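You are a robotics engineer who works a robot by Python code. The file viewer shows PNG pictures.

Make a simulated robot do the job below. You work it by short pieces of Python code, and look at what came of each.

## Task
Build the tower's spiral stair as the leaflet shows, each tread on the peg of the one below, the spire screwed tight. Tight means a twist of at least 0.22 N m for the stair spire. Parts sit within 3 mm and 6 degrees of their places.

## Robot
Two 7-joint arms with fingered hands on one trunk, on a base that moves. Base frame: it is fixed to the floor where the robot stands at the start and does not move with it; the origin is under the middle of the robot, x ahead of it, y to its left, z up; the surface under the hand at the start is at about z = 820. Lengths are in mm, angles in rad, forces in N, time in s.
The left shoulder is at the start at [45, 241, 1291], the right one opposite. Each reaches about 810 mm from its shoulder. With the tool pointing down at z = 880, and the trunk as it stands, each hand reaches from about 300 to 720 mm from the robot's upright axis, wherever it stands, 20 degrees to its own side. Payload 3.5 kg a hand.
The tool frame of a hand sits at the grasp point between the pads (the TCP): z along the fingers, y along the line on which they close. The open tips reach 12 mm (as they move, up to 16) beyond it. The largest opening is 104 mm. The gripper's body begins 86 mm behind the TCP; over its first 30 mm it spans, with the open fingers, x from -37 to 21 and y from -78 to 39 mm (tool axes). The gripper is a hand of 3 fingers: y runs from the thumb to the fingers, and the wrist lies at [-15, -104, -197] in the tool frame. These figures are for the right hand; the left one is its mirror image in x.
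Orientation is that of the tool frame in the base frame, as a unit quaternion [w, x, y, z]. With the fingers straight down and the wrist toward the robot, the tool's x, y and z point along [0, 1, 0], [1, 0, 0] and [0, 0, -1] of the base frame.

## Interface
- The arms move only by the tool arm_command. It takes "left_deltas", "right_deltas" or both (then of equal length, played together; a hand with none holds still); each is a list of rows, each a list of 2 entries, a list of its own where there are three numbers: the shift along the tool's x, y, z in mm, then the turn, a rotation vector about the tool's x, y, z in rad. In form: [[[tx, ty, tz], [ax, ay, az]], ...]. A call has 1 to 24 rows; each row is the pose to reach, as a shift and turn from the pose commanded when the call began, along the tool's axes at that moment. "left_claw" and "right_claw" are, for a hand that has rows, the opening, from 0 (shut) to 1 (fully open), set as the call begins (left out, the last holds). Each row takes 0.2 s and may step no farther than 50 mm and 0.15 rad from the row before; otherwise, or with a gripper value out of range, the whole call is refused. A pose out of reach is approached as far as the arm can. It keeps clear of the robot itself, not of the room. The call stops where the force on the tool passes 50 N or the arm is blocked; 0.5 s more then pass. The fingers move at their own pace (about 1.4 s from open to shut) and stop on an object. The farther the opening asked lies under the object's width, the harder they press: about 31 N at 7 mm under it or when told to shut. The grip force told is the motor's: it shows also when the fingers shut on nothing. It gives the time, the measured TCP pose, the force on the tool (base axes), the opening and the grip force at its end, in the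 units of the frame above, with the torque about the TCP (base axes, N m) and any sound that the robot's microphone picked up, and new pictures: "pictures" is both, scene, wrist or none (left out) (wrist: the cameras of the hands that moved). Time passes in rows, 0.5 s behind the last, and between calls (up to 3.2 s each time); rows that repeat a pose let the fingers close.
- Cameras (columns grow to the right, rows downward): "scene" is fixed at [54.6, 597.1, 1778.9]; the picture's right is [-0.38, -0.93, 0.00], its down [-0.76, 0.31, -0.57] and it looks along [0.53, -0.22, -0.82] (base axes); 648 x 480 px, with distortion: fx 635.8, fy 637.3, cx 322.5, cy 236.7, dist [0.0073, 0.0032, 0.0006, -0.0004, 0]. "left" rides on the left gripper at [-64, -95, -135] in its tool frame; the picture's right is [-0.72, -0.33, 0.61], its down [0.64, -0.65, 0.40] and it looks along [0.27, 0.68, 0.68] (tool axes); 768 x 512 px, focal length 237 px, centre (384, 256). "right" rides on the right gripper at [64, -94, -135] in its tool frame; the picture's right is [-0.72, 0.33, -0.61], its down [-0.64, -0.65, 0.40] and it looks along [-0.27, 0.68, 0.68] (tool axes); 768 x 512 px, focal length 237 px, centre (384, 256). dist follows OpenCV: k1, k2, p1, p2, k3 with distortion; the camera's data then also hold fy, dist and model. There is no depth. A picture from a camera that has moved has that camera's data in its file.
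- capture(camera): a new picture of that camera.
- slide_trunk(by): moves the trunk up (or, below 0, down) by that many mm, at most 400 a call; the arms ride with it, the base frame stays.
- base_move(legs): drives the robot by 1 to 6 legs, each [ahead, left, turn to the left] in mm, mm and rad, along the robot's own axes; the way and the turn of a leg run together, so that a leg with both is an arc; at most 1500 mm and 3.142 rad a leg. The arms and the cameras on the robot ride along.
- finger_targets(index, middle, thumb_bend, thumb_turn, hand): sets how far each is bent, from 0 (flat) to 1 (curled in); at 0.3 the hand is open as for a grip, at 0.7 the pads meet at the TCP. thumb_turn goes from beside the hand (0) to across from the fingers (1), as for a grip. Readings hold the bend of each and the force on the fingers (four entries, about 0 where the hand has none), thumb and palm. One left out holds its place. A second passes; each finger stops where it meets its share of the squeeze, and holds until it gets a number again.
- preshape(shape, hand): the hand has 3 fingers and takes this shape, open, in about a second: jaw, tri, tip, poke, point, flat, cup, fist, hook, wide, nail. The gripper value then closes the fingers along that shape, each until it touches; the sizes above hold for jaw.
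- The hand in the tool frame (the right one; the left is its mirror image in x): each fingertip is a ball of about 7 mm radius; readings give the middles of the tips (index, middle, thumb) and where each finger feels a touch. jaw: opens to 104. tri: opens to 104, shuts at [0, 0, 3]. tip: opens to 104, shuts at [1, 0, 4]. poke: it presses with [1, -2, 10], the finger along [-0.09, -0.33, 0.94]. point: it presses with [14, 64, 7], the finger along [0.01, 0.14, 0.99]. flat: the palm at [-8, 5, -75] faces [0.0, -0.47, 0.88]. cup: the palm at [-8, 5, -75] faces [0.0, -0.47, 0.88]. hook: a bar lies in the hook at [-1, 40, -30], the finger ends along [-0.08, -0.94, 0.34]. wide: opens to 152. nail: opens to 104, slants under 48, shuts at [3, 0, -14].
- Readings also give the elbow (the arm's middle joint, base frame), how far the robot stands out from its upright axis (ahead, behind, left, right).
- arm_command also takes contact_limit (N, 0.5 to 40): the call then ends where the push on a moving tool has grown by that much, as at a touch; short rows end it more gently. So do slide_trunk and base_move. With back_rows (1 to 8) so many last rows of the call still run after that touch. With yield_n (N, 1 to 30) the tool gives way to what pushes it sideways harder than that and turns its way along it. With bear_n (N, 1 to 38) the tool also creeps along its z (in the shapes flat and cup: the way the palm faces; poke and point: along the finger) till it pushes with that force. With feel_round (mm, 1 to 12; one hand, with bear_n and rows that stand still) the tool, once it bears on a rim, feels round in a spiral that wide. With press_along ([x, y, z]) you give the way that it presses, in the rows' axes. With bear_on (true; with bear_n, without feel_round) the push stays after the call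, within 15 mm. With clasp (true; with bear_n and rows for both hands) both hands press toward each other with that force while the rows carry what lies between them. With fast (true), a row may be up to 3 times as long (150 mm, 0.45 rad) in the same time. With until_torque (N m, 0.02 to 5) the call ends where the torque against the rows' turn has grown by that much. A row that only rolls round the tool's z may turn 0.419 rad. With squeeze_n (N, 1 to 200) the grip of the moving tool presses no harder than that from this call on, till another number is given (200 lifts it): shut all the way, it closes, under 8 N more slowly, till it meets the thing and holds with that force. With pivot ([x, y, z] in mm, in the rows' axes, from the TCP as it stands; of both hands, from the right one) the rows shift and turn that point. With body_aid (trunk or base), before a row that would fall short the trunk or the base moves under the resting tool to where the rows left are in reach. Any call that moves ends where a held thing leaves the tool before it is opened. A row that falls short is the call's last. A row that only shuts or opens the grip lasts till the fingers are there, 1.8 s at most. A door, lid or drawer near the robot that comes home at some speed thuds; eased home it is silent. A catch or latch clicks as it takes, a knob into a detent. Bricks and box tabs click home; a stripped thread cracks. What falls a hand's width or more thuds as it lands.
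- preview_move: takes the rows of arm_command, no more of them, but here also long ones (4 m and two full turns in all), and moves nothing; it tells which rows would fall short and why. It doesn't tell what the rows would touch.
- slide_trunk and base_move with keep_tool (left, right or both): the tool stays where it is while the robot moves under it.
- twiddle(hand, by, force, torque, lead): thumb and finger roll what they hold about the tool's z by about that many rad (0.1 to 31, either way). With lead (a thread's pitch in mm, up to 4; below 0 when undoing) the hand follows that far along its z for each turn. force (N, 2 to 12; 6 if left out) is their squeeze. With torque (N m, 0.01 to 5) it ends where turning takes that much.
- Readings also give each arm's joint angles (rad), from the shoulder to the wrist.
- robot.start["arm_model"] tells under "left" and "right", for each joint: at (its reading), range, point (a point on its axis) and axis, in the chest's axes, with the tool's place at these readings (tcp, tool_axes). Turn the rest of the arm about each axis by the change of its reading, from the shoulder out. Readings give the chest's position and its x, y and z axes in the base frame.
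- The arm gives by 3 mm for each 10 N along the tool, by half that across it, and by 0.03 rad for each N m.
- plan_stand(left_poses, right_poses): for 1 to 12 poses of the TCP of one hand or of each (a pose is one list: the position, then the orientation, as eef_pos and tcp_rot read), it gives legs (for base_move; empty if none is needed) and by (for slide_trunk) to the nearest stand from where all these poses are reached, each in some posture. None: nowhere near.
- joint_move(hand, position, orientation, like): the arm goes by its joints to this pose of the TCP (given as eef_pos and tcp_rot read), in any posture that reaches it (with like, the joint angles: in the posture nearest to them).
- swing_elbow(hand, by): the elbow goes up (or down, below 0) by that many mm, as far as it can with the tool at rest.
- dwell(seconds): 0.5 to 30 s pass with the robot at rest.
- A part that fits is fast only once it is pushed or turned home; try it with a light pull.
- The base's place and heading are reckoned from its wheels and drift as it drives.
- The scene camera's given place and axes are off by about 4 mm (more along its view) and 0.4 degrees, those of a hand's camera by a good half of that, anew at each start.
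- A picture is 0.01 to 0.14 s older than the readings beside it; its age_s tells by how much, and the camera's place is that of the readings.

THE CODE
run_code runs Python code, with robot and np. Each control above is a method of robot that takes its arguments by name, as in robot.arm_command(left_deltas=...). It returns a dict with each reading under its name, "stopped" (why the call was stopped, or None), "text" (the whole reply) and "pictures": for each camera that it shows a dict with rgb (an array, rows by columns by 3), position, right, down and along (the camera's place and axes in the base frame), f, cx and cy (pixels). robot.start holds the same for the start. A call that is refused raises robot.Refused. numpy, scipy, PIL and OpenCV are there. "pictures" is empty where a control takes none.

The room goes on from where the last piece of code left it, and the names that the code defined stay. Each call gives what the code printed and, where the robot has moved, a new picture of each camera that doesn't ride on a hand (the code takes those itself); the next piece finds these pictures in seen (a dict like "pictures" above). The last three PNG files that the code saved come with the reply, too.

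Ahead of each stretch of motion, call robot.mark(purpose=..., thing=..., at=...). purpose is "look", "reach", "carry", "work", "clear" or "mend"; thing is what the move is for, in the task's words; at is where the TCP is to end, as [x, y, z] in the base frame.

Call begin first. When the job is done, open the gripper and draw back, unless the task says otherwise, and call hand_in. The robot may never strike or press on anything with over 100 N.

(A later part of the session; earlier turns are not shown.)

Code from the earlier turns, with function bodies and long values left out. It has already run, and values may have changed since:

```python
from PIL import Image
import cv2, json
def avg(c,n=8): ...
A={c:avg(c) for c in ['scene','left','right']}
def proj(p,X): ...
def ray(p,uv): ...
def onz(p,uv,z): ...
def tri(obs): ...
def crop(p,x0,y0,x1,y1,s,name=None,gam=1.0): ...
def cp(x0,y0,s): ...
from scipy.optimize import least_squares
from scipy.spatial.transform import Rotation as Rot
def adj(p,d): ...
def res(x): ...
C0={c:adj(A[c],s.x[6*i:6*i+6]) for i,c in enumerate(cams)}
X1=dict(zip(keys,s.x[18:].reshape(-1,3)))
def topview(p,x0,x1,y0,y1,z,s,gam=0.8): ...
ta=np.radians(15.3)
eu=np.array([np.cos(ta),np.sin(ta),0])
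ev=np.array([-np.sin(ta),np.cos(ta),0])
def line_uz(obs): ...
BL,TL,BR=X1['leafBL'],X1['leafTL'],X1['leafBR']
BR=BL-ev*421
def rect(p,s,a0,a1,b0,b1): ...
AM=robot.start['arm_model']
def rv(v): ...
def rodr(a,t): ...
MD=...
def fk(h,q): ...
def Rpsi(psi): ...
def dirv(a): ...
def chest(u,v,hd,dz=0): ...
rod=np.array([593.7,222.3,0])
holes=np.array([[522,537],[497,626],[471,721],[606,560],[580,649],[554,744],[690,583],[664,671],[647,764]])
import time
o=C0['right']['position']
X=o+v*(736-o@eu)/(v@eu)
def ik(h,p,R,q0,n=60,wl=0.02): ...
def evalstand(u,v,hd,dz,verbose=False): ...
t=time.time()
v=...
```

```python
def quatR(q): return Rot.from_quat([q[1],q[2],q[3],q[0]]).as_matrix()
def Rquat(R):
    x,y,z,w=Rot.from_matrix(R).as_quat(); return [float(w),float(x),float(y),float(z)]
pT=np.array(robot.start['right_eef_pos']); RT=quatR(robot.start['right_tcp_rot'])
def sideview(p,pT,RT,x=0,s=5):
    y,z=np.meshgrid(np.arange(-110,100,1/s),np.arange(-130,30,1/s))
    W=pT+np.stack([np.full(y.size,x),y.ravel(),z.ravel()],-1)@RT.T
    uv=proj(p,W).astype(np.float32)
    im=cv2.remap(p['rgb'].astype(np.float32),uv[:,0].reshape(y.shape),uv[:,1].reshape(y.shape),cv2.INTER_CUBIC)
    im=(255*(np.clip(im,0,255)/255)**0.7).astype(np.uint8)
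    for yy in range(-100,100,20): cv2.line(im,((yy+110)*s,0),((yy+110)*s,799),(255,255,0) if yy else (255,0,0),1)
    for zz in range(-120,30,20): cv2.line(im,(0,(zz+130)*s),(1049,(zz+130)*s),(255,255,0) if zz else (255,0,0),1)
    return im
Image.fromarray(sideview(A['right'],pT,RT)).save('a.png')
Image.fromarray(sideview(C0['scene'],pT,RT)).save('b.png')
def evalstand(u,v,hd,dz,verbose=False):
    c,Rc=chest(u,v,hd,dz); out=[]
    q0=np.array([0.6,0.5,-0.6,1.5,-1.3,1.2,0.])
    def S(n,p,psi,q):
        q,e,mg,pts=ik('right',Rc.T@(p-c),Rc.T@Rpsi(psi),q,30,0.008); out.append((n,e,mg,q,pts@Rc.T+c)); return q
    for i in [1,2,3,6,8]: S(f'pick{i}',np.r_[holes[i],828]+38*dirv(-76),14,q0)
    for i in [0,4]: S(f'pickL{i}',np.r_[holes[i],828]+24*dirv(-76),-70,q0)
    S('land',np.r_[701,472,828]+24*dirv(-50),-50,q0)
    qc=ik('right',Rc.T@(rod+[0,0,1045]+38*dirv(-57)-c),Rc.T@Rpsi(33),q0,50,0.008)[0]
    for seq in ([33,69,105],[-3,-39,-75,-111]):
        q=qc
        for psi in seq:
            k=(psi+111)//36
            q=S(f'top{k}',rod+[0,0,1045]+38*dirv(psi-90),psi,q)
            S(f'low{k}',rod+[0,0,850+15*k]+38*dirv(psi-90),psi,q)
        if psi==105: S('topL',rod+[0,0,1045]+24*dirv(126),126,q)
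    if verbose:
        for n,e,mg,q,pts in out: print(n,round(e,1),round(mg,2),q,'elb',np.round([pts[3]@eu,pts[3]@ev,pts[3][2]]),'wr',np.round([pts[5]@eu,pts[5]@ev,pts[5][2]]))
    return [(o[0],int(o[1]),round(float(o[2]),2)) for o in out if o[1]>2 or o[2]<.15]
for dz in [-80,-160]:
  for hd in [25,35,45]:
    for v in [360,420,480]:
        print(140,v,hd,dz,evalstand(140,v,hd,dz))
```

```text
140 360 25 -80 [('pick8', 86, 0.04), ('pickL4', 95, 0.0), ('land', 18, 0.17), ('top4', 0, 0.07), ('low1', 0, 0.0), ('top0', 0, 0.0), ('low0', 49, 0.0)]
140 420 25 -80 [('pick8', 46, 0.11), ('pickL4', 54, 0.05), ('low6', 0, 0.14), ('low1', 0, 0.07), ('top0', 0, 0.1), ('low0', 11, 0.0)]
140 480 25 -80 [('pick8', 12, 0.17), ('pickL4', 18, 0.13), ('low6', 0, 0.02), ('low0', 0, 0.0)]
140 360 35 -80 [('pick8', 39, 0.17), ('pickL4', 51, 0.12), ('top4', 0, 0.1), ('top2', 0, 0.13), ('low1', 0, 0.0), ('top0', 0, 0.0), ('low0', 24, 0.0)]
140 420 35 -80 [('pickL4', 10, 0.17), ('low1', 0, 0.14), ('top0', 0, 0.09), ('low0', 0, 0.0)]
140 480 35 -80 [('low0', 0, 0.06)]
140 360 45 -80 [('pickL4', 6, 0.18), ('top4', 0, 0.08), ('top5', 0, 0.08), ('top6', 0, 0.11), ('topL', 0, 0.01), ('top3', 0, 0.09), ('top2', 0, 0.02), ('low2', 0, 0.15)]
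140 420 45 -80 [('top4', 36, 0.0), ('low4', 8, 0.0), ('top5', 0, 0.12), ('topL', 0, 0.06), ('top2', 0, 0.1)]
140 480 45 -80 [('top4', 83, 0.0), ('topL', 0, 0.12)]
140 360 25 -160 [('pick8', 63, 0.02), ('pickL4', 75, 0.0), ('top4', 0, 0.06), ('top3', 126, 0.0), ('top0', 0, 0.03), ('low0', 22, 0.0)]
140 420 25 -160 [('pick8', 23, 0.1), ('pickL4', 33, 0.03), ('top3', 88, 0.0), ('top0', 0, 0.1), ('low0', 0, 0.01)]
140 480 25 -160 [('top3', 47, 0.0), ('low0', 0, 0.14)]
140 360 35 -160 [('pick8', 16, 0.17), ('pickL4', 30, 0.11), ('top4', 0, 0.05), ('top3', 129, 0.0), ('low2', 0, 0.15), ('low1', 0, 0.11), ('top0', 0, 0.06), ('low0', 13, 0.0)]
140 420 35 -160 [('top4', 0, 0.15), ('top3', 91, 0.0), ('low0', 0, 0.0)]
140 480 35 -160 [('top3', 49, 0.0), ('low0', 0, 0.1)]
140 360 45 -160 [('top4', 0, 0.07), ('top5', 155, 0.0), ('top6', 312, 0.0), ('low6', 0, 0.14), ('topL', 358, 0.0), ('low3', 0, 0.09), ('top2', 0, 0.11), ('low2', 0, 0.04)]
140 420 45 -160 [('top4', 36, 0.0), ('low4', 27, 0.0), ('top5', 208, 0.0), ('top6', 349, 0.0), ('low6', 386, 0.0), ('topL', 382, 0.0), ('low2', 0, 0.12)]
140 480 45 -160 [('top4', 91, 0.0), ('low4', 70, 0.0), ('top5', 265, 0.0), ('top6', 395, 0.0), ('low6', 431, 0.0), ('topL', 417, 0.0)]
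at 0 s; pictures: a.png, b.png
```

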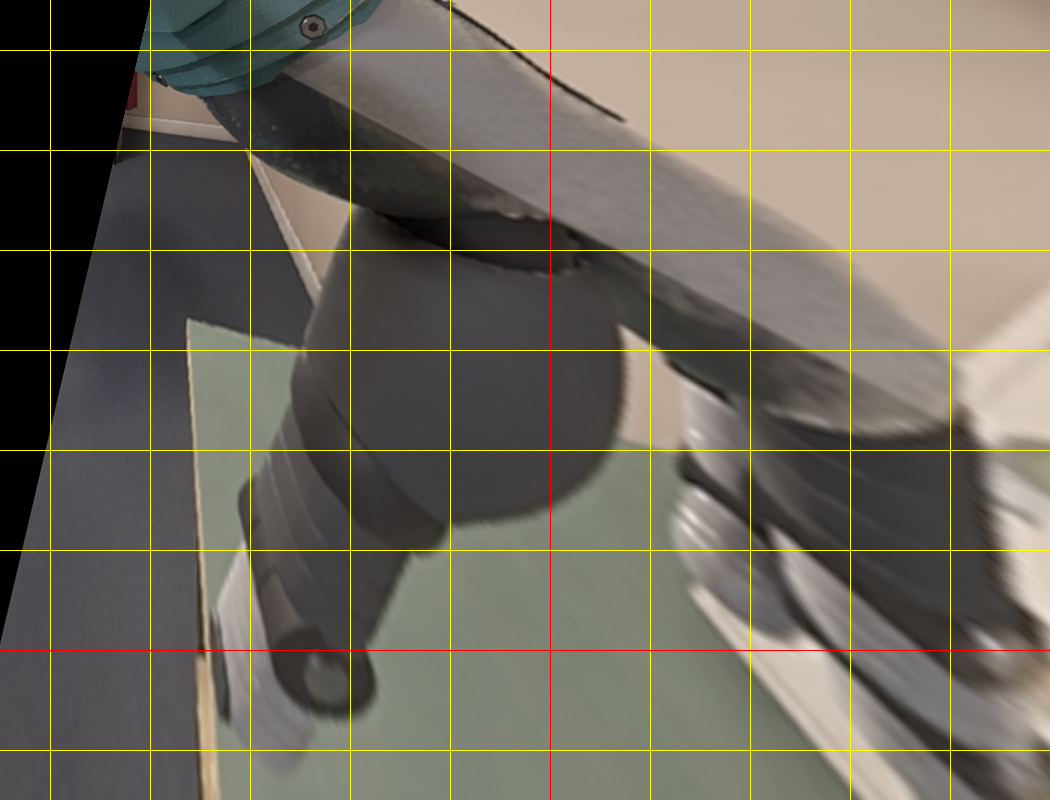

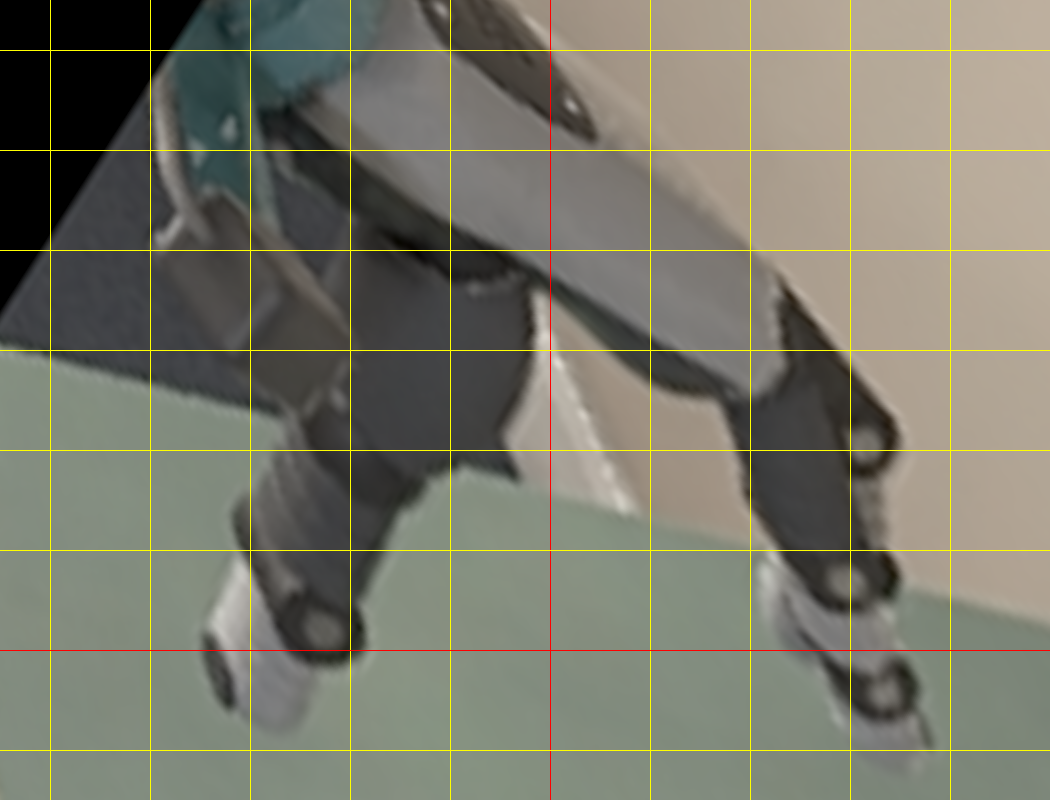

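```python
def evalstand(u,v,hd,dz,verbose=False):
    c,Rc=chest(u,v,hd,dz); out=[]
    q0=np.array([0.6,0.5,-0.6,1.5,-1.3,1.2,0.])
    def S(n,p,psi,q):
        q,e,mg,pts=ik('right',Rc.T@(p-c),Rc.T@Rpsi(psi),q,30,0.008); out.append((n,e,mg,q,pts@Rc.T+c)); return q
    for i in [0,2,6,8]: q=S(f'pick{i}',np.r_[holes[i],828]+38*dirv(-76),24,q0)
    S('pickL',np.r_[holes[5],828]+24*dirv(-76),104,q)
    S('land',np.r_[701,472,828]+32*dirv(-40),89,q)
    qc=ik('right',Rc.T@(rod+[0,0,1045]+38*dirv(-57)-c),Rc.T@Rpsi(33),q0,50,0.008)[0]
    for seq in ([4,5,6,7],[3,2,1,0]):
        q=qc
        for k in seq:
            th=159+36*k; psi=th+(104 if k<6 else 90)
            q=S(f'top{k}',rod+[0,0,1045]+38*dirv(th),psi,q)
            S(f'low{k}',rod+[0,0,850+15*k]+38*dirv(th),psi,q)
    S('topL',rod+[0,0,1045]+24*dirv(87),-93,q)
    if verbose:
        for n,e,mg,q,pts in out: print(n,round(e,1),round(mg,2),q,'elb',np.round([pts[3]@eu,pts[3]@ev,pts[3][2]]),'wr',np.round([pts[5]@eu,pts[5]@ev,pts[5][2]]))
    return [(o[0],int(o[1]),round(float(o[2]),2)) for o in out if o[1]>2 or o[2]<.2]
for dz in [-60,-110]:
  for hd in [30,35,40]:
    for v in [440,480,520]:
        print(150,v,hd,dz,evalstand(150,v,hd,dz))
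evalstand(150,480,35,-90,True)
ps=[]
for i in [0,8]: ps.append(list(np.r_[holes[i],828]+38*dirv(-76))+Rquat(Rpsi(24)))
for k,z in [(0,850),(0,1045),(3,1045),(3,900),(6,1045),(7,960)]:
    th=159+36*k; ps.append(list(rod+[0,0,z]+38*dirv(th))+Rquat(Rpsi(th+(104 if k<6 else 90))))
print(robot.plan_stand(right_poses=[[float(a) for a in p] for p in ps]))
```

```text
150 440 30 -60 [('pick8', 2, 0.19), ('land', 12, 0.17), ('low7', 0, 0.09), ('low1', 0, 0.16), ('low0', 0, 0.0)]
150 480 30 -60 [('land', 19, 0.17), ('low6', 0, 0.16), ('low7', 0, 0.02), ('top3', 0, 0.13), ('low0', 0, 0.05)]
150 520 30 -60 [('land', 30, 0.17), ('low6', 0, 0.0), ('top7', 0, 0.17), ('low7', 13, 0.0), ('top3', 0, 0.19), ('low0', 0, 0.08)]
150 440 35 -60 [('pick0', 0, 0.06), ('pickL', 26, 0.0), ('land', 5, 0.0), ('top3', 0, 0.13), ('top2', 0, 0.16), ('top0', 0, 0.19), ('low0', 9, 0.0)]
150 480 35 -60 [('pick0', 0, 0.04), ('pickL', 23, 0.0), ('land', 2, 0.0), ('low7', 0, 0.18), ('top3', 0, 0.12), ('low0', 0, 0.03)]
150 520 35 -60 [('pick0', 0, 0.04), ('pickL', 25, 0.0), ('land', 13, 0.0), ('low6', 0, 0.2), ('low7', 0, 0.04), ('top3', 0, 0.17), ('low0', 0, 0.13)]
150 440 40 -60 [('pick0', 0, 0.02), ('pickL', 20, 0.0), ('land', 15, 0.0), ('top3', 0, 0.06), ('top2', 0, 0.12), ('top1', 0, 0.16), ('top0', 0, 0.19), ('low0', 9, 0.0)]
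150 480 40 -60 [('pick0', 1, 0.0), ('pickL', 21, 0.0), ('land', 7, 0.0), ('top3', 0, 0.09), ('top2', 0, 0.2), ('low0', 0, 0.03)]
150 520 40 -60 [('pick0', 0, 0.0), ('pickL', 26, 0.0), ('land', 0, 0.01), ('top3', 0, 0.14), ('top2', 0, 0.13)]
150 440 30 -110 [('top3', 5, 0.0), ('low0', 0, 0.03)]
150 480 30 -110 [('land', 2, 0.19), ('low7', 0, 0.18), ('top3', 0, 0.02), ('low0', 0, 0.11)]
150 520 30 -110 [('land', 13, 0.17), ('top7', 0, 0.08), ('low7', 0, 0.06), ('top3', 0, 0.1)]
150 440 35 -110 [('pick0', 0, 0.18), ('pickL', 34, 0.0), ('land', 24, 0.0), ('top3', 8, 0.0), ('top2', 0, 0.18), ('low0', 0, 0.0)]
150 480 35 -110 [('pick0', 0, 0.16), ('pickL', 37, 0.0), ('land', 14, 0.0), ('top3', 0, 0.01), ('low0', 0, 0.09)]
150 520 35 -110 [('pick0', 0, 0.17), ('pickL', 44, 0.0), ('land', 1, 0.0), ('top7', 0, 0.13), ('top3', 0, 0.08)]
150 440 40 -110 [('pick0', 0, 0.14), ('pickL', 35, 0.0), ('land', 38, 0.0), ('top3', 16, 0.0), ('top2', 0, 0.15), ('low2', 0, 0.2), ('top1', 0, 0.19), ('low0', 0, 0.0)]
150 480 40 -110 [('pick0', 0, 0.13), ('pickL', 41, 0.0), ('land', 28, 0.0), ('top3', 0, 0.0), ('low0', 0, 0.13)]
150 520 40 -110 [('pick0', 0, 0.13), ('pickL', 51, 0.0), ('land', 15, 0.0), ('top7', 0, 0.17), ('top3', 0, 0.04)]
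pick0 0.1 0.11 [ 1.14  1.17 -1.66  2.15 -2.75  1.12 -1.6 ] elb [ 480.   60. 1130.] wr [ 543.  311. 1025.]
pick2 0.1 0.35 [ 1.51  0.47 -2.02  1.83 -2.52  1.26 -1.23] elb [ 571.  255. 1154.] wr [ 543.  502. 1025.]
pick6 0.0 0.53 [ 1.31  0.9  -1.66  1.4  -2.33  0.78 -2.06] elb [ 532.  130. 1131.] wr [ 718.  312. 1025.]
pick8 0.0 0.63 [ 1.42  0.35 -1.82  1.   -2.24  0.85 -1.91] elb [ 565.  292. 1130.] wr [ 724.  497. 1025.]
pickL 31.6 0.0 [ 1.7   0.32 -2.57  1.1  -2.86 -0.48 -1.74] elb [ 574.  292. 1195.] wr [ 734.  428. 1011.]
land 6.5 0.0 [ 1.29  0.56 -2.56  0.03 -2.86 -1.29 -1.73] elb [ 547.  211. 1088.] wr [ 809.  138. 1024.]
top4 0.0 0.38 [ 0.54  2.19 -1.    1.68 -0.41  0.69  2.1 ] elb [ 307.    4. 1346.] wr [ 562.  -46. 1242.]
low4 0.0 0.63 [ 0.51  1.94 -1.2   1.64 -0.32  0.44  1.84] elb [ 345.  -15. 1281.] wr [ 562.  -46. 1107.]
top5 0.0 0.66 [ 0.37  1.91 -0.64  1.3  -0.51  1.25  1.65] elb [ 367.   -6. 1288.] wr [ 636.  -67. 1242.]
low5 0.0 0.83 [ 0.3   1.73 -0.77  1.27 -0.5   1.06  1.49] elb [ 386.  -10. 1234.] wr [ 636.  -67. 1122.]
top6 0.0 0.55 [-0.19  1.95 -0.22  1.13 -0.37  1.46  1.3 ] elb [ 418.   20. 1297.] wr [ 684.  -47. 1242.]
low6 0.0 0.6 [-0.55  1.85 -0.04  1.12 -0.35  1.29  1.16] elb [ 436.   18. 1250.] wr [ 684.  -47. 1137.]
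top7 0.1 0.28 [-0.59  2.14 -0.04  1.01 -0.3   1.72  0.74] elb [ 472.   69. 1311.] wr [ 735.    4. 1242.]
low7 0.1 0.3 [-0.85  2.1   0.04  1.01 -0.26  1.56  0.64] elb [ 491.   70. 1271.] wr [ 735.    4. 1152.]
top3 0.1 0.05 [ 0.23  2.52 -1.04  2.04  0.01  0.14  2.34] elb [ 317.   77. 1431.] wr [ 514.   14. 1242.]
low3 0.0 0.51 [ 0.31  2.06 -1.18  1.98  0.15 -0.2   1.94] elb [ 350.   -0. 1318.] wr [ 514.   14. 1092.]
top2 0.1 0.25 [ 0.71  2.27 -0.93  2.26  1.2  -0.97  1.52] elb [ 269.    6. 1352.] wr [ 511.   92. 1242.]
low2 0.0 0.34 [ 0.71  1.9  -1.36  2.17  0.57 -0.93  1.95] elb [ 335.  -22. 1263.] wr [ 511.   92. 1077.]
top1 0.0 0.28 [ 0.38  2.14 -0.53  2.23  1.35 -1.47  2.18] elb [ 339.   14. 1351.] wr [ 554.  156. 1242.]
low1 0.0 0.39 [ 0.25  1.68 -0.78  2.12  0.83 -1.46  2.42] elb [ 390.  -10. 1217.] wr [ 554.  156. 1062.]
top0 0.0 0.32 [-0.12  2.25 -0.17  1.98  1.78 -1.57  2.66] elb [ 411.   66. 1378.] wr [ 626.  183. 1242.]
low0 0.1 0.06 [-0.88  2.1   0.12  1.85  1.5  -1.27  2.94] elb [ 494.   73. 1268.] wr [ 626.  183. 1047.]
topL 0.0 0.33 [-0.26  2.24 -0.05  1.84  1.75 -1.57  2.55] elb [ 433.   73. 1368.] wr [ 657.  184. 1242.]
{'stopped': None, 'text': 'legs: [[75.0, 375.0, 0.0], [0.0, 0.0, 1.047]]\nby: -100.0', 'legs': [[75.0, 375.0, 0.0], [0.0, 0.0, 1.047]], 'by': -100.0, 'pictures': {}}
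at 0 s; pictures: scene
```

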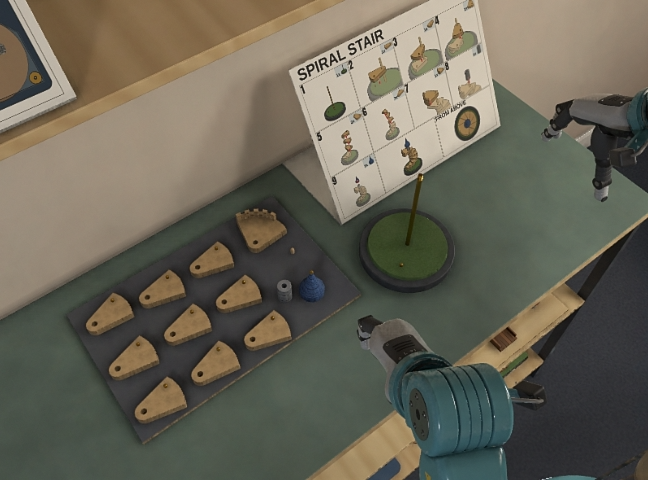

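```python
def wrap(a): return (a+np.pi)%(2*np.pi)-np.pi
def sp1(k,p,q):
    return np.arctan2(np.einsum('...i,i',np.cross(p,q),k),np.einsum('...i,...i',p,q)-(p@k)*(q@k))
def rodrN(a,t):
    K=np.array([[0,-a[2],a[1]],[a[2],0,-a[0]],[-a[1],a[0],0]]); t=np.asarray(t)[...,None,None]
    return np.eye(3)+np.sin(t)*K+(1-np.cos(t))*(K@K)
def dec3(R,a1,a2,a3):
    # R = e(a1 t1) e(a2 t2) e(a3 t3); R is (N,3,3); two solutions
    q=R@a3; p=a3; d=a1@a2
    al=(d*(a2@p)-q@a1)/(d*d-1); be=(d*(q@a1)-a2@p)/(d*d-1); n=np.cross(a1,a2)
    g=np.sqrt(np.maximum(0,1-al**2-be**2-2*al*be*d)/(n@n)); out=[]
    for s in (1,-1):
        c=al[:,None]*a1+be[:,None]*a2+s*g[:,None]*n
        t2=sp1(a2,np.broadcast_to(p,c.shape),c); t1=sp1(a1,c,q)
        M=np.swapaxes(rodrN(a1,t1)@rodrN(a2,t2),1,2)@R; w=np.cross(a3,a2); w/=np.linalg.norm(w)
        out.append(np.stack([t1,t2,sp1(a3,np.broadcast_to(w,c.shape),M@w)],-1))
    return out
def allik(h,p,R,N=90):
    m=MD[h]; S=m['pt'][1]; W0=m['pt'][5]; E=m['pt'][3]; ax=m['ax']; lo,hi=m['lim'].T
    Rt=R@m['R'].T; W=p+Rt@(W0-m['tcp']); d=np.linalg.norm(W-S)
    q4=np.linspace(0.2,hi[3],200); Ws=E+rodrN(ax[3],q4-m['at'][3])@(W0-E)-S; ds=np.linalg.norm(Ws,axis=1)
    i0=np.argmax(ds)
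    if d>ds[i0] or d<ds[-1]: return np.zeros((0,7)),np.zeros(0),np.zeros((0,3)),W
    t4=np.interp(-d,-ds[i0:],q4[i0:])-m['at'][3]; R4=rodr(ax[3],t4); w=E+R4@(W0-E)-S; u=(W-S)/d; w/=np.linalg.norm(w)
    k=np.cross(w,u); R0=rodr(k/np.linalg.norm(k),np.arctan2(np.linalg.norm(k),w@u))
    Rs=rodrN(u,np.linspace(-np.pi,np.pi,N,endpoint=False))@R0
    Rw=np.swapaxes(Rs@R4,1,2)@Rt; Q=[]; EE=[]
    for a in dec3(Rs,*ax[:3]):
        for b in dec3(Rw,*ax[4:]):
            q=np.hstack([a,np.full((N,1),t4),b])+m['at']; mid=(lo+hi)/2; Q.append(wrap(q-mid)+mid); EE.append(S+Rs@(E-S))
    Q=np.vstack(Q); EE=np.vstack(EE); mg=np.minimum(Q-lo,hi-Q).min(1); ok=mg>0
    return Q[ok],mg[ok],EE[ok],W
def poses():
    L=[]
    for i in [0,2,6,8]: L.append((f'pick{i}',np.r_[holes[i],828]+38*dirv(-76),24))
    L.append(('pickL',np.r_[holes[2],828]+24*dirv(-76),104)); L.append(('land',np.r_[701,472,828]+32*dirv(-72),89))
    for k in range(8):
        th=159+36*k; psi=th+(104 if k<6 else 90)
        if k<7: L.append((f'top{k}',rod+[0,0,1040]+38*dirv(th),psi))
        L.append((f'low{k}',rod+[0,0,850+15*k]+38*dirv(th),psi))
    L.append(('topL',rod+[0,0,1040]+24*dirv(87),-93))
    return L
def ev2(u,v,hd,dz,verbose=False):
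    c,Rc=chest(u,v,hd,dz); o=[]
    for n,p,psi in poses():
        Q,mg,E,W=allik('right',Rc.T@(p-c),Rc.T@Rpsi(psi)); Ew=E@Rc.T+c
        ok=Ew[:,2]>930; Q,mg,Ew=Q[ok],mg[ok],Ew[ok]
        o.append((n,mg.max() if len(mg) else -1))
        if verbose:
            for nm,sel in (('+',Q[:,5]>0),('-',Q[:,5]<=0)):
                if sel.any(): i=np.argmax(np.where(sel,mg,-1)); print(n,nm,sel.sum(),round(mg[i],2),Q[i],np.round([Ew[i]@eu,Ew[i]@ev,Ew[i][2]]))
    return o
R_=[]
for dz in [0,-50,-100,-150]:
  for hd in [25,30,35,40,45,50,60]:
    for v in [360,400,440,480,520,560]:
        o=ev2(150,v,hd,dz); m=sorted(o,key=lambda a:a[1]); R_.append((round(m[0][1],2),v,hd,dz,[(a,round(float(b),2)) for a,b in m[:4]]))
for r in sorted(R_,reverse=True)[:14]: print(r)
b=sorted(R_,reverse=True)[0]; ev2(150,b[1],b[2],b[3],True);
```

```text
(np.float64(0.28), 560, 50, -50, [('low7', 0.28), ('pick0', 0.33), ('top6', 0.33), ('top1', 0.36)])
(np.float64(0.28), 520, 60, 0, [('top1', 0.28), ('low5', 0.38), ('top2', 0.39), ('pick0', 0.4)])
(np.float64(0.28), 520, 40, -50, [('low7', 0.28), ('top1', 0.3), ('top2', 0.32), ('pick0', 0.39)])
(np.float64(0.27), 520, 50, 0, [('top1', 0.27), ('top2', 0.34), ('pick0', 0.45), ('top0', 0.46)])
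(np.float64(0.27), 520, 45, -50, [('top1', 0.27), ('top2', 0.32), ('pick0', 0.34), ('low7', 0.44)])
(np.float64(0.27), 520, 40, -100, [('pick0', 0.27), ('top1', 0.31), ('top2', 0.34), ('low7', 0.37)])
(np.float64(0.27), 480, 30, -100, [('low7', 0.27), ('top2', 0.3), ('low0', 0.32), ('top0', 0.32)])
(np.float64(0.26), 480, 35, -100, [('top2', 0.26), ('top1', 0.28), ('low2', 0.33), ('low0', 0.33)])
(np.float64(0.26), 480, 30, -150, [('topL', 0.26), ('top0', 0.28), ('low7', 0.29), ('low2', 0.31)])
(np.float64(0.25), 520, 50, -50, [('top1', 0.25), ('pick0', 0.3), ('top2', 0.32), ('top0', 0.44)])
(np.float64(0.25), 480, 35, -150, [('pick0', 0.25), ('low2', 0.27), ('top0', 0.29), ('topL', 0.3)])
(np.float64(0.24), 520, 60, -50, [('pick0', 0.24), ('top1', 0.26), ('pick2', 0.31), ('top2', 0.38)])
(np.float64(0.24), 480, 35, -50, [('top2', 0.24), ('top1', 0.27), ('low7', 0.36), ('low2', 0.42)])
(np.float64(0.23), 560, 45, -100, [('low7', 0.23), ('pick0', 0.23), ('top6', 0.26), ('pick2', 0.32)])
pick0 + 35 0.12 [-0.54  0.4   0.52  2.19 -2.74  1.12 -2.8 ] [ 286.  202. 1004.]
pick0 - 78 0.33 [-0.82  0.89  0.36  2.19  0.31 -0.91  0.97] [ 358.  118. 1106.]
pick2 + 6 0.05 [ 1.66  0.89 -2.49  2.14 -2.81  1.18 -0.85] [ 617.  319. 1223.]
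pick2 - 38 0.37 [ 1.35  1.05 -2.08  2.14  0.3  -1.26  2.03] [ 597.  274. 1178.]
pick6 + 50 0.45 [ 0.12  1.3  -0.49  1.54 -2.42  0.65 -2.22] [ 511.  169. 1148.]
pick6 - 76 0.97 [ 0.84  1.41 -1.4   1.54  0.69 -0.52  1.2 ] [ 536.  178. 1190.]
pick8 + 49 0.39 [ 1.53  0.93 -2.18  1.47 -2.47  0.72 -1.48] [ 614.  312. 1203.]
pick8 - 67 1.04 [ 1.07  1.   -1.47  1.47  0.6  -0.89  1.34] [ 589.  282. 1143.]
pickL + 48 0.66 [ 0.07  0.56  0.02  1.82 -2.09  1.35  2.32] [439. 271. 987.]
pickL - 53 0.69 [ 1.15  1.23 -1.72  1.82  1.58 -0.42 -0.52] [ 570.  224. 1177.]
land + 65 0.55 [ 1.1   1.24 -1.97  0.59 -0.07  1.08  1.19] [ 561.  215. 1169.]
land - 66 0.55 [ 0.5   1.19 -0.67  0.59  2.24 -1.19 -1.73] [ 539.  205. 1134.]
top0 + 63 0.53 [ 2.08  0.31  1.78  1.98  0.83  0.54 -2.43] [ 599.  435. 1355.]
top0 - 60 0.53 [ 1.97  0.29  1.73  1.98 -2.13 -0.64  0.58] [ 607.  447. 1327.]
low0 + 106 0.75 [ 0.54  1.8  -1.47  1.76 -1.9   1.14 -0.37] [ 480.  131. 1280.]
low0 - 117 0.62 [ 1.16  0.22  1.94  1.76 -1.41 -0.88  0.61] [ 581.  454. 1098.]
top1 + 69 0.36 [2.08 0.4  1.67 2.15 1.92 0.63 2.22] [ 604.  406. 1352.]
top1 - 74 0.36 [ 2.08  0.4   1.67  2.15 -1.22 -0.63 -0.92] [ 604.  406. 1352.]
low1 + 74 0.42 [1.16 0.3  2.03 1.95 2.44 0.92 2.56] [ 587.  431. 1101.]
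low1 - 100 0.56 [ 0.9   0.2   1.89  1.95 -0.66 -1.1  -0.3 ] [ 542.  434. 1038.]
top2 + 79 0.46 [2.18 0.64 1.56 2.05 2.05 1.05 1.46] [ 597.  330. 1357.]
top2 - 85 0.46 [ 2.18  0.64  1.56  2.05 -1.09 -1.05 -1.68] [ 597.  330. 1357.]
low2 + 72 0.38 [2.02 0.95 2.08 1.89 2.49 0.88 1.02] [ 593.  259. 1286.]
low2 - 97 0.62 [-0.48  0.29  1.32  1.89  0.47 -1.32  0.29] [271. 213. 999.]
top3 + 97 0.63 [2.28 0.86 1.48 1.74 1.84 1.38 1.08] [ 578.  264. 1348.]
top3 - 99 0.63 [ 2.28  0.86  1.48  1.74 -1.3  -1.38 -2.06] [ 578.  264. 1348.]
low3 + 90 0.67 [2.2  1.13 1.89 1.61 1.97 1.09 0.82] [ 562.  207. 1289.]
low3 - 98 0.67 [ 2.2   1.13  1.89  1.61 -1.17 -1.09 -2.32] [ 562.  207. 1289.]
top4 + 91 0.46 [2.44 1.02 1.46 1.31 1.51 1.55 0.84] [ 552.  214. 1339.]
top4 - 85 0.46 [ 2.44  1.02  1.46  1.31 -1.63 -1.55 -2.3 ] [ 552.  214. 1339.]
low4 + 110 0.71 [-0.35  1.86 -1.54  1.19  1.25  1.13  0.78] [ 512.  156. 1294.]
low4 - 108 0.69 [ 0.05  1.87 -1.74  1.19 -2.09 -1.02 -2.31] [ 489.  141. 1302.]
top5 + 76 0.55 [ 0.66  1.97 -1.58  0.85 -0.02  1.46  1.1 ] [ 445.  120. 1317.]
top5 - 68 0.43 [ 1.43  1.98 -1.59  0.85  2.41 -1.58 -1.75] [ 411.   98. 1260.]
low5 + 100 0.63 [ 0.63  1.71 -1.92  0.7   0.32  1.38  0.86] [ 482.  129. 1248.]
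low5 - 92 0.52 [-0.6   1.71 -1.16  0.7  -2.34 -1.47 -2.43] [ 510.  149. 1247.]
top6 + 65 0.33 [ 0.24  1.87 -1.31  0.7   0.02  1.68  0.8 ] [ 488.  141. 1305.]
top6 - 56 0.26 [-0.38  1.93 -1.31  0.7  -2.56 -1.75 -2.55] [ 522.  170. 1310.]
low6 + 87 0.41 [ 0.34  1.63 -1.44  0.54  0.    1.6   0.73] [ 500.  142. 1232.]
low6 - 75 0.29 [-0.84  1.36  0.7   0.54  2.22 -1.72 -2.18] [ 474.  128. 1196.]
low7 + 49 0.28 [-0.85  1.79 -0.51  0.62  0.    1.73  0.22] [ 539.  175. 1254.]
low7 - 18 0.23 [-0.18  1.63 -0.57  0.62  2.58 -1.78 -2.73] [ 514.  152. 1238.]
topL + 66 0.64 [ 2.1   0.32  1.82  1.87  0.71  0.55 -2.33] [ 599.  430. 1357.]
topL - 63 0.64 [ 1.93  0.29  1.74  1.87 -2.15 -0.68  0.62] [ 609.  448. 1317.]
at 0 s; pictures: none, as the robot has not moved
```

```python
def show(r,h='right'):
    print('stop:',r['stopped'],'| t',r['clock'])
    R=quatR(r[h+'_tcp_rot']); psi=np.degrees(np.arctan2(R[1,1],R[0,1]))
    print(' pos',r[h+'_eef_pos'],'psi %.2f'%psi,'zaxis',np.round(R[:,2],3),'F',r[h+'_wrist_force'],'T',r[h+'_ft_torque'],'open',r[h+'_opening'],'grip',r[h+'_gripper_force'])
    print(' q',r[h+'_joint angles'],'elbow',r[h+'_elbow'],'chest',r['chest position'])
    print(' tips',r[h+'_fingertips'],'ff',r[h+'_finger forces'])
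    ex=[l for l in r['text'].split('\n') if not l.startswith(('left_','right_eef','right_tcp','right_wrist_f','right_ft','right_open','right_grip','right_shape','right_bend','right_finger','right_joint','right_elbow','clock','trunk travel','robot x','stands out','chest'))]
    if ex: print(' ',ex)
tgt=150*eu+510*ev; ph=np.radians(38)
d=tgt[:2]-[1.2,0]; k=(ph/2)/np.sin(ph/2); c_,s_=np.cos(ph/2),np.sin(ph/2)
leg=[float(k*(c_*d[0]+s_*d[1])),float(k*(-s_*d[0]+c_*d[1])),float(ph)]
print(tgt,leg)
robot.mark(purpose='reach',thing='first tread',at=[615,523,880])
r=robot.slide_trunk(by=-70); show(r); print(r['chest axes'],r['stands out'],r['left_eef_pos'])
```

```text
[ 10.11 531.51   0.  ] [184.83320903889205, 508.924116242544, 0.6632251157578453]
stop: None | t 1.4
 pos [468.6, 60.7, 1049.5] psi -0.00 zaxis [ 0.  0. -1.] F [0.1, 0.4, -0.9] T [0.02, 0.02, 0.03] open 103.7 grip 0.0
 q [1.806, 0.075, -1.602, 1.744, -2.1, 1.593, -1.47] elbow [358.8, -232.9, 1255.4] chest [41.3, -0.1, 1222.3]
 tips [[6.3, 58.0, 2.6], [-10.9, 59.0, 3.6], [0.4, -59.0, 2.4]] ff [0.1, 0.0, 0.1, 0.0, 0.0, 0.0]
[[0.9935, 0.0, -0.1142], [0.0, 1.0, 0.0001], [0.1142, -0.0001, 0.9935]] [545.0, 240.0, 536.0, 302.0] [294.1, 415.9, 997.4]
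at 1 s; pictures: scene
```

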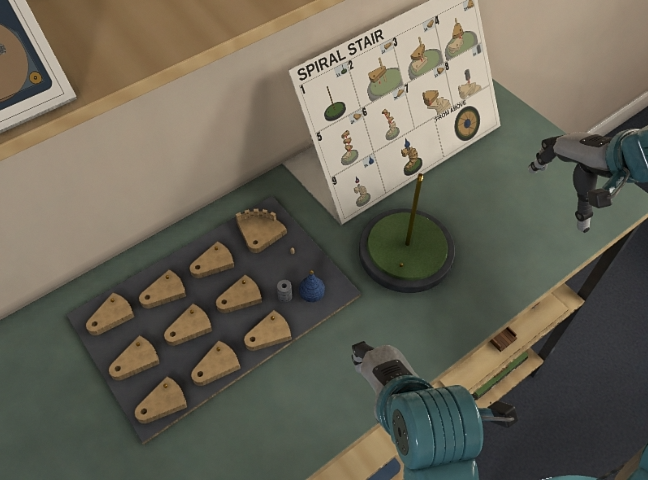

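```python
A1={c:avg(c,4) for c in ['scene','left','right']}; r1=r
r=robot.base_move(legs=[leg]); show(r); print(r['robot x, y, heading'],r['stands out'],r['left_eef_pos'],r['chest axes'])
A2={c:avg(c,6) for c in ['scene','left','right']}; r2=r
crop(A2['right'],0,0,768,512,2,'a.png',0.8); crop(A2['left'],0,0,768,512,2,'b.png',0.8);
```

```text
stop: None | t 4.8
 pos [338.0, 858.0, 1050.1] psi 38.56 zaxis [ 0. -0. -1.] F [0.3, 0.6, -0.4] T [-0.01, -0.01, -0.04] open 103.7 grip 0.1
 q [1.805, 0.075, -1.602, 1.744, -2.1, 1.593, -1.471] elbow [438.2, 559.8, 1256.3] chest [40.7, 545.7, 1222.3]
 tips [[6.3, 58.0, 2.6], [-10.9, 59.0, 3.6], [0.4, -59.0, 2.4]] ff [0.0, 0.1, 0.1, 0.1, 0.0, 0.1]
[6.6, 517.5, 0.674] [545.0, 240.0, 537.0, 302.0] [-19.1, 1027.6, 996.5] [[0.777, 0.619, -0.1147], [-0.6231, 0.7821, -0.0003], [0.0896, 0.0717, 0.9934]]
at 5 s; pictures: scene, a.png, b.png
```

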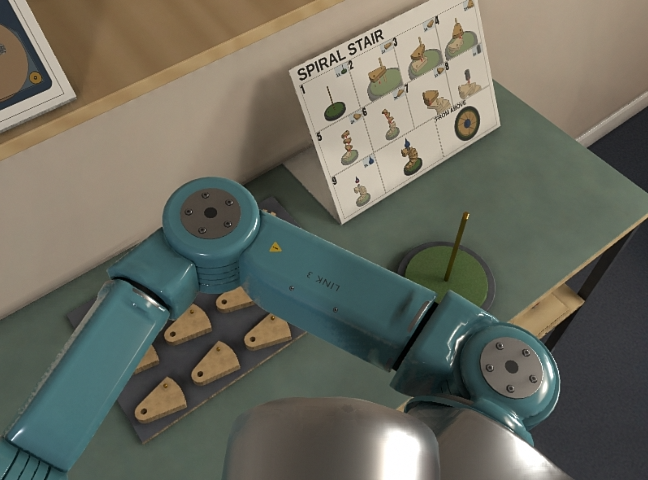

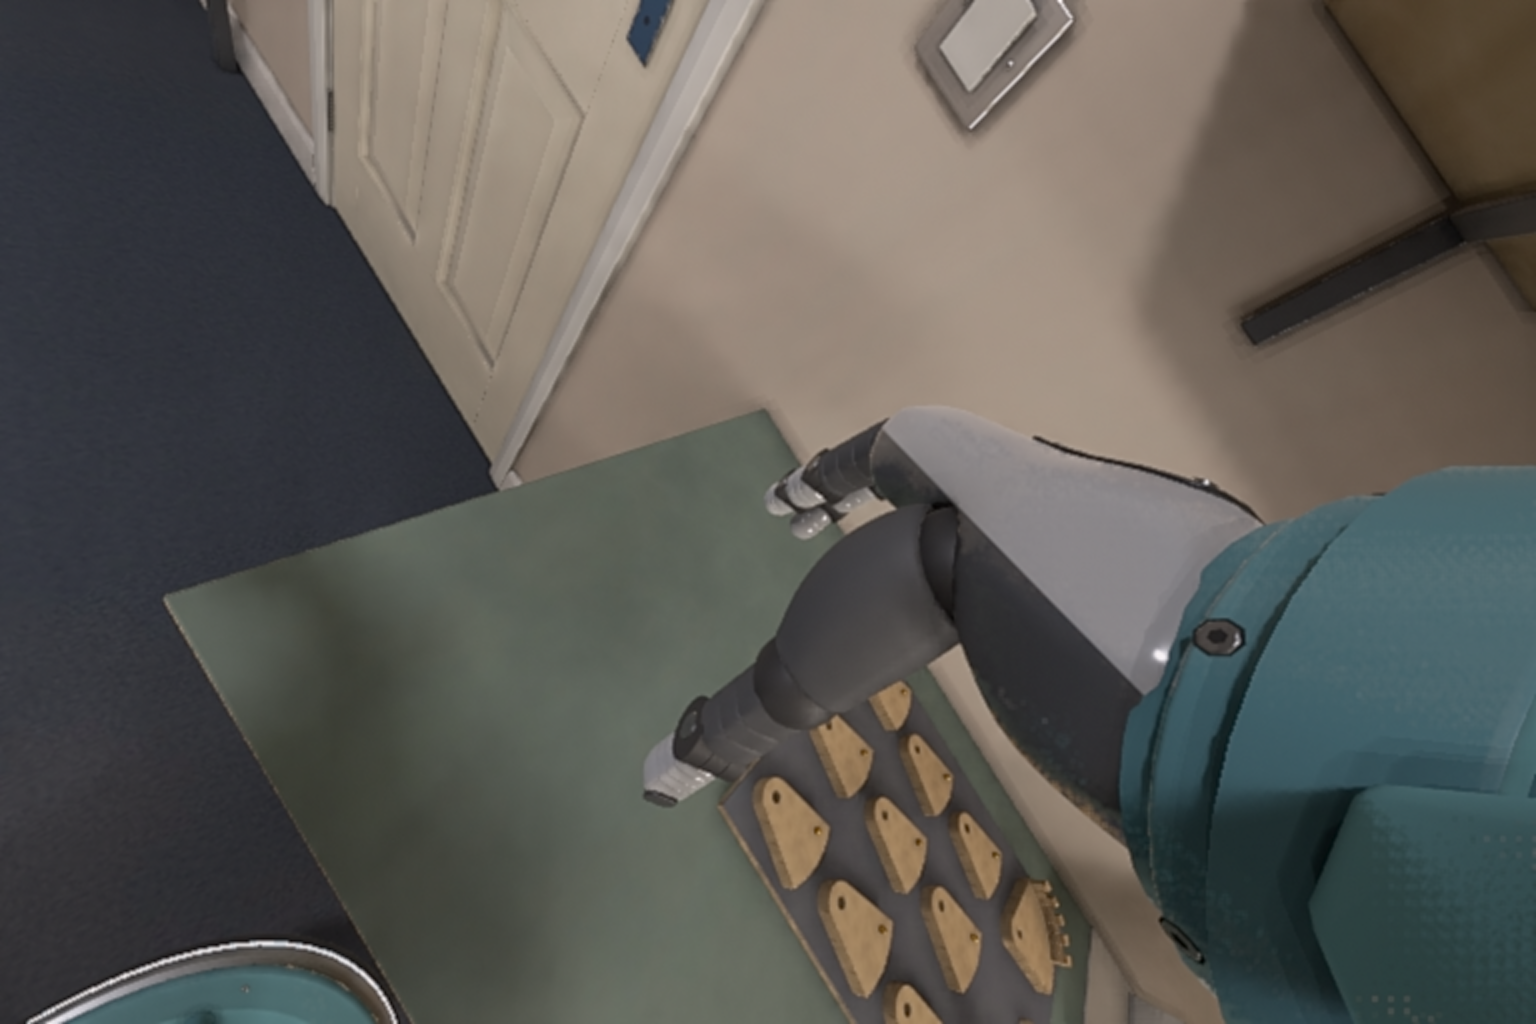

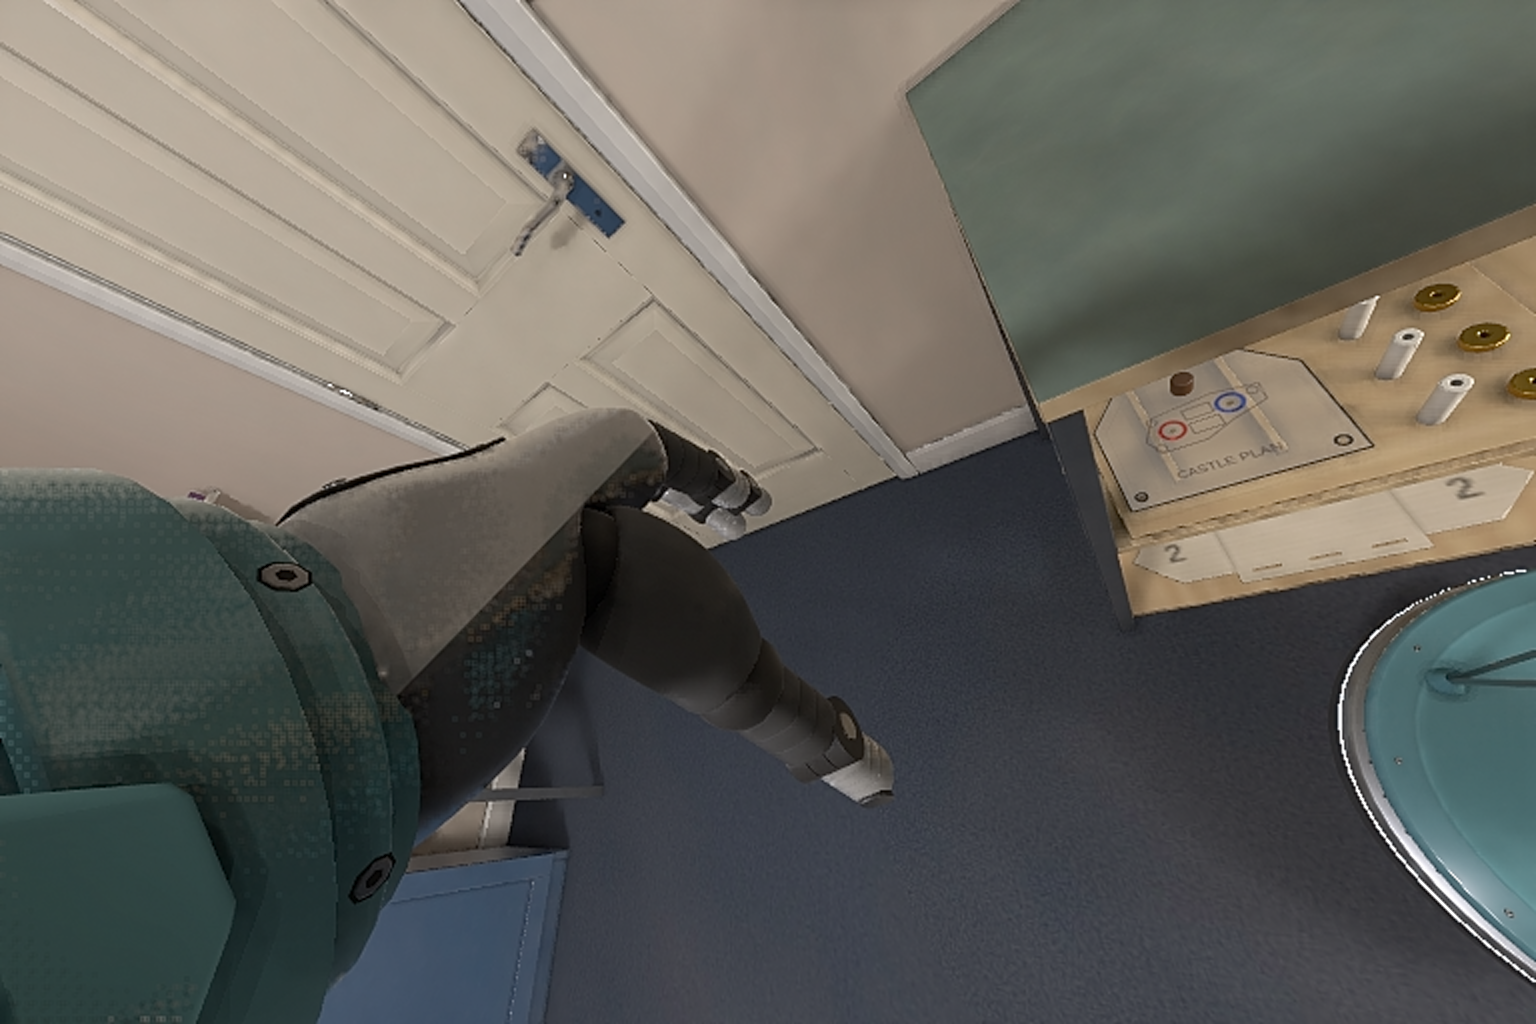

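```python
print(r2['text'])
S0=C0['scene']
def sceneP(p): 
    q=dict(S0); q['rgb']=p['rgb']; return q
crop(A2['scene'],385,195,515,335,9,'a.png',0.8)
d=np.abs(A2['scene']['rgb']-A1['scene']['rgb']).mean(2)
Image.fromarray(np.clip(d*4,0,255).astype(np.uint8)).resize((1296,960)).save('b.png')
print('foot',onz(S0,(447,281),840.6),'top',onz(S0,(466,214),1026.2))
```

```text
clock: 4.8
left_eef_pos: [-19.1, 1027.6, 996.5]
left_tcp_rot: [-0.005, 0.434, 0.901, -0.017]
left_wrist_force: [-0.5, 0.5, -0.4]
left_ft_torque: [-0.02, 0.04, -0.02]
left_opening: 103.8
left_gripper_force: 0.0
left_shape: jaw
left_bend: [0.3, 0.3, 0.3, 0.97]
left_finger forces: [0.0, 0.0, 0.0, 0.0, 0.0, 0.1]
left_fingertips: [[-6.2, 58.6, 3.2], [11.3, 58.8, 3.7], [-0.6, -59.5, 1.4]]
left_joint angles: [-0.422, 0.754, 0.932, 2.51, 1.126, -1.625, 0.211]
left_elbow: [-303.0, 864.4, 1037.1]
right_eef_pos: [338.0, 858.0, 1050.1]
right_tcp_rot: [0.001, 0.434, 0.901, -0.001]
right_wrist_force: [0.3, 0.6, -0.4]
right_ft_torque: [-0.01, -0.01, -0.04]
right_opening: 103.7
right_gripper_force: 0.1
right_shape: jaw
right_bend: [0.3, 0.3, 0.3, 0.97]
right_finger forces: [0.0, 0.1, 0.1, 0.1, 0.0, 0.1]
right_fingertips: [[6.3, 58.0, 2.6], [-10.9, 59.0, 3.6], [0.4, -59.0, 2.4]]
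right_joint angles: [1.805, 0.075, -1.602, 1.744, -2.1, 1.593, -1.471]
right_elbow: [438.2, 559.8, 1256.3]
trunk travel left (down, up): [-316.0, 438.0]
robot x, y, heading: [6.6, 517.5, 0.674]
stands out: [545.0, 240.0, 537.0, 302.0]
chest position: [40.7, 545.7, 1222.3]
chest axes: [[0.777, 0.619, -0.1147], [-0.6231, 0.7821, -0.0003], [0.0896, 0.0717, 0.9934]]
foot [498.08 193.84 840.6 ] top [ 501.59  193.26 1026.2 ]
at 5 s; pictures: a.png, b.png
```

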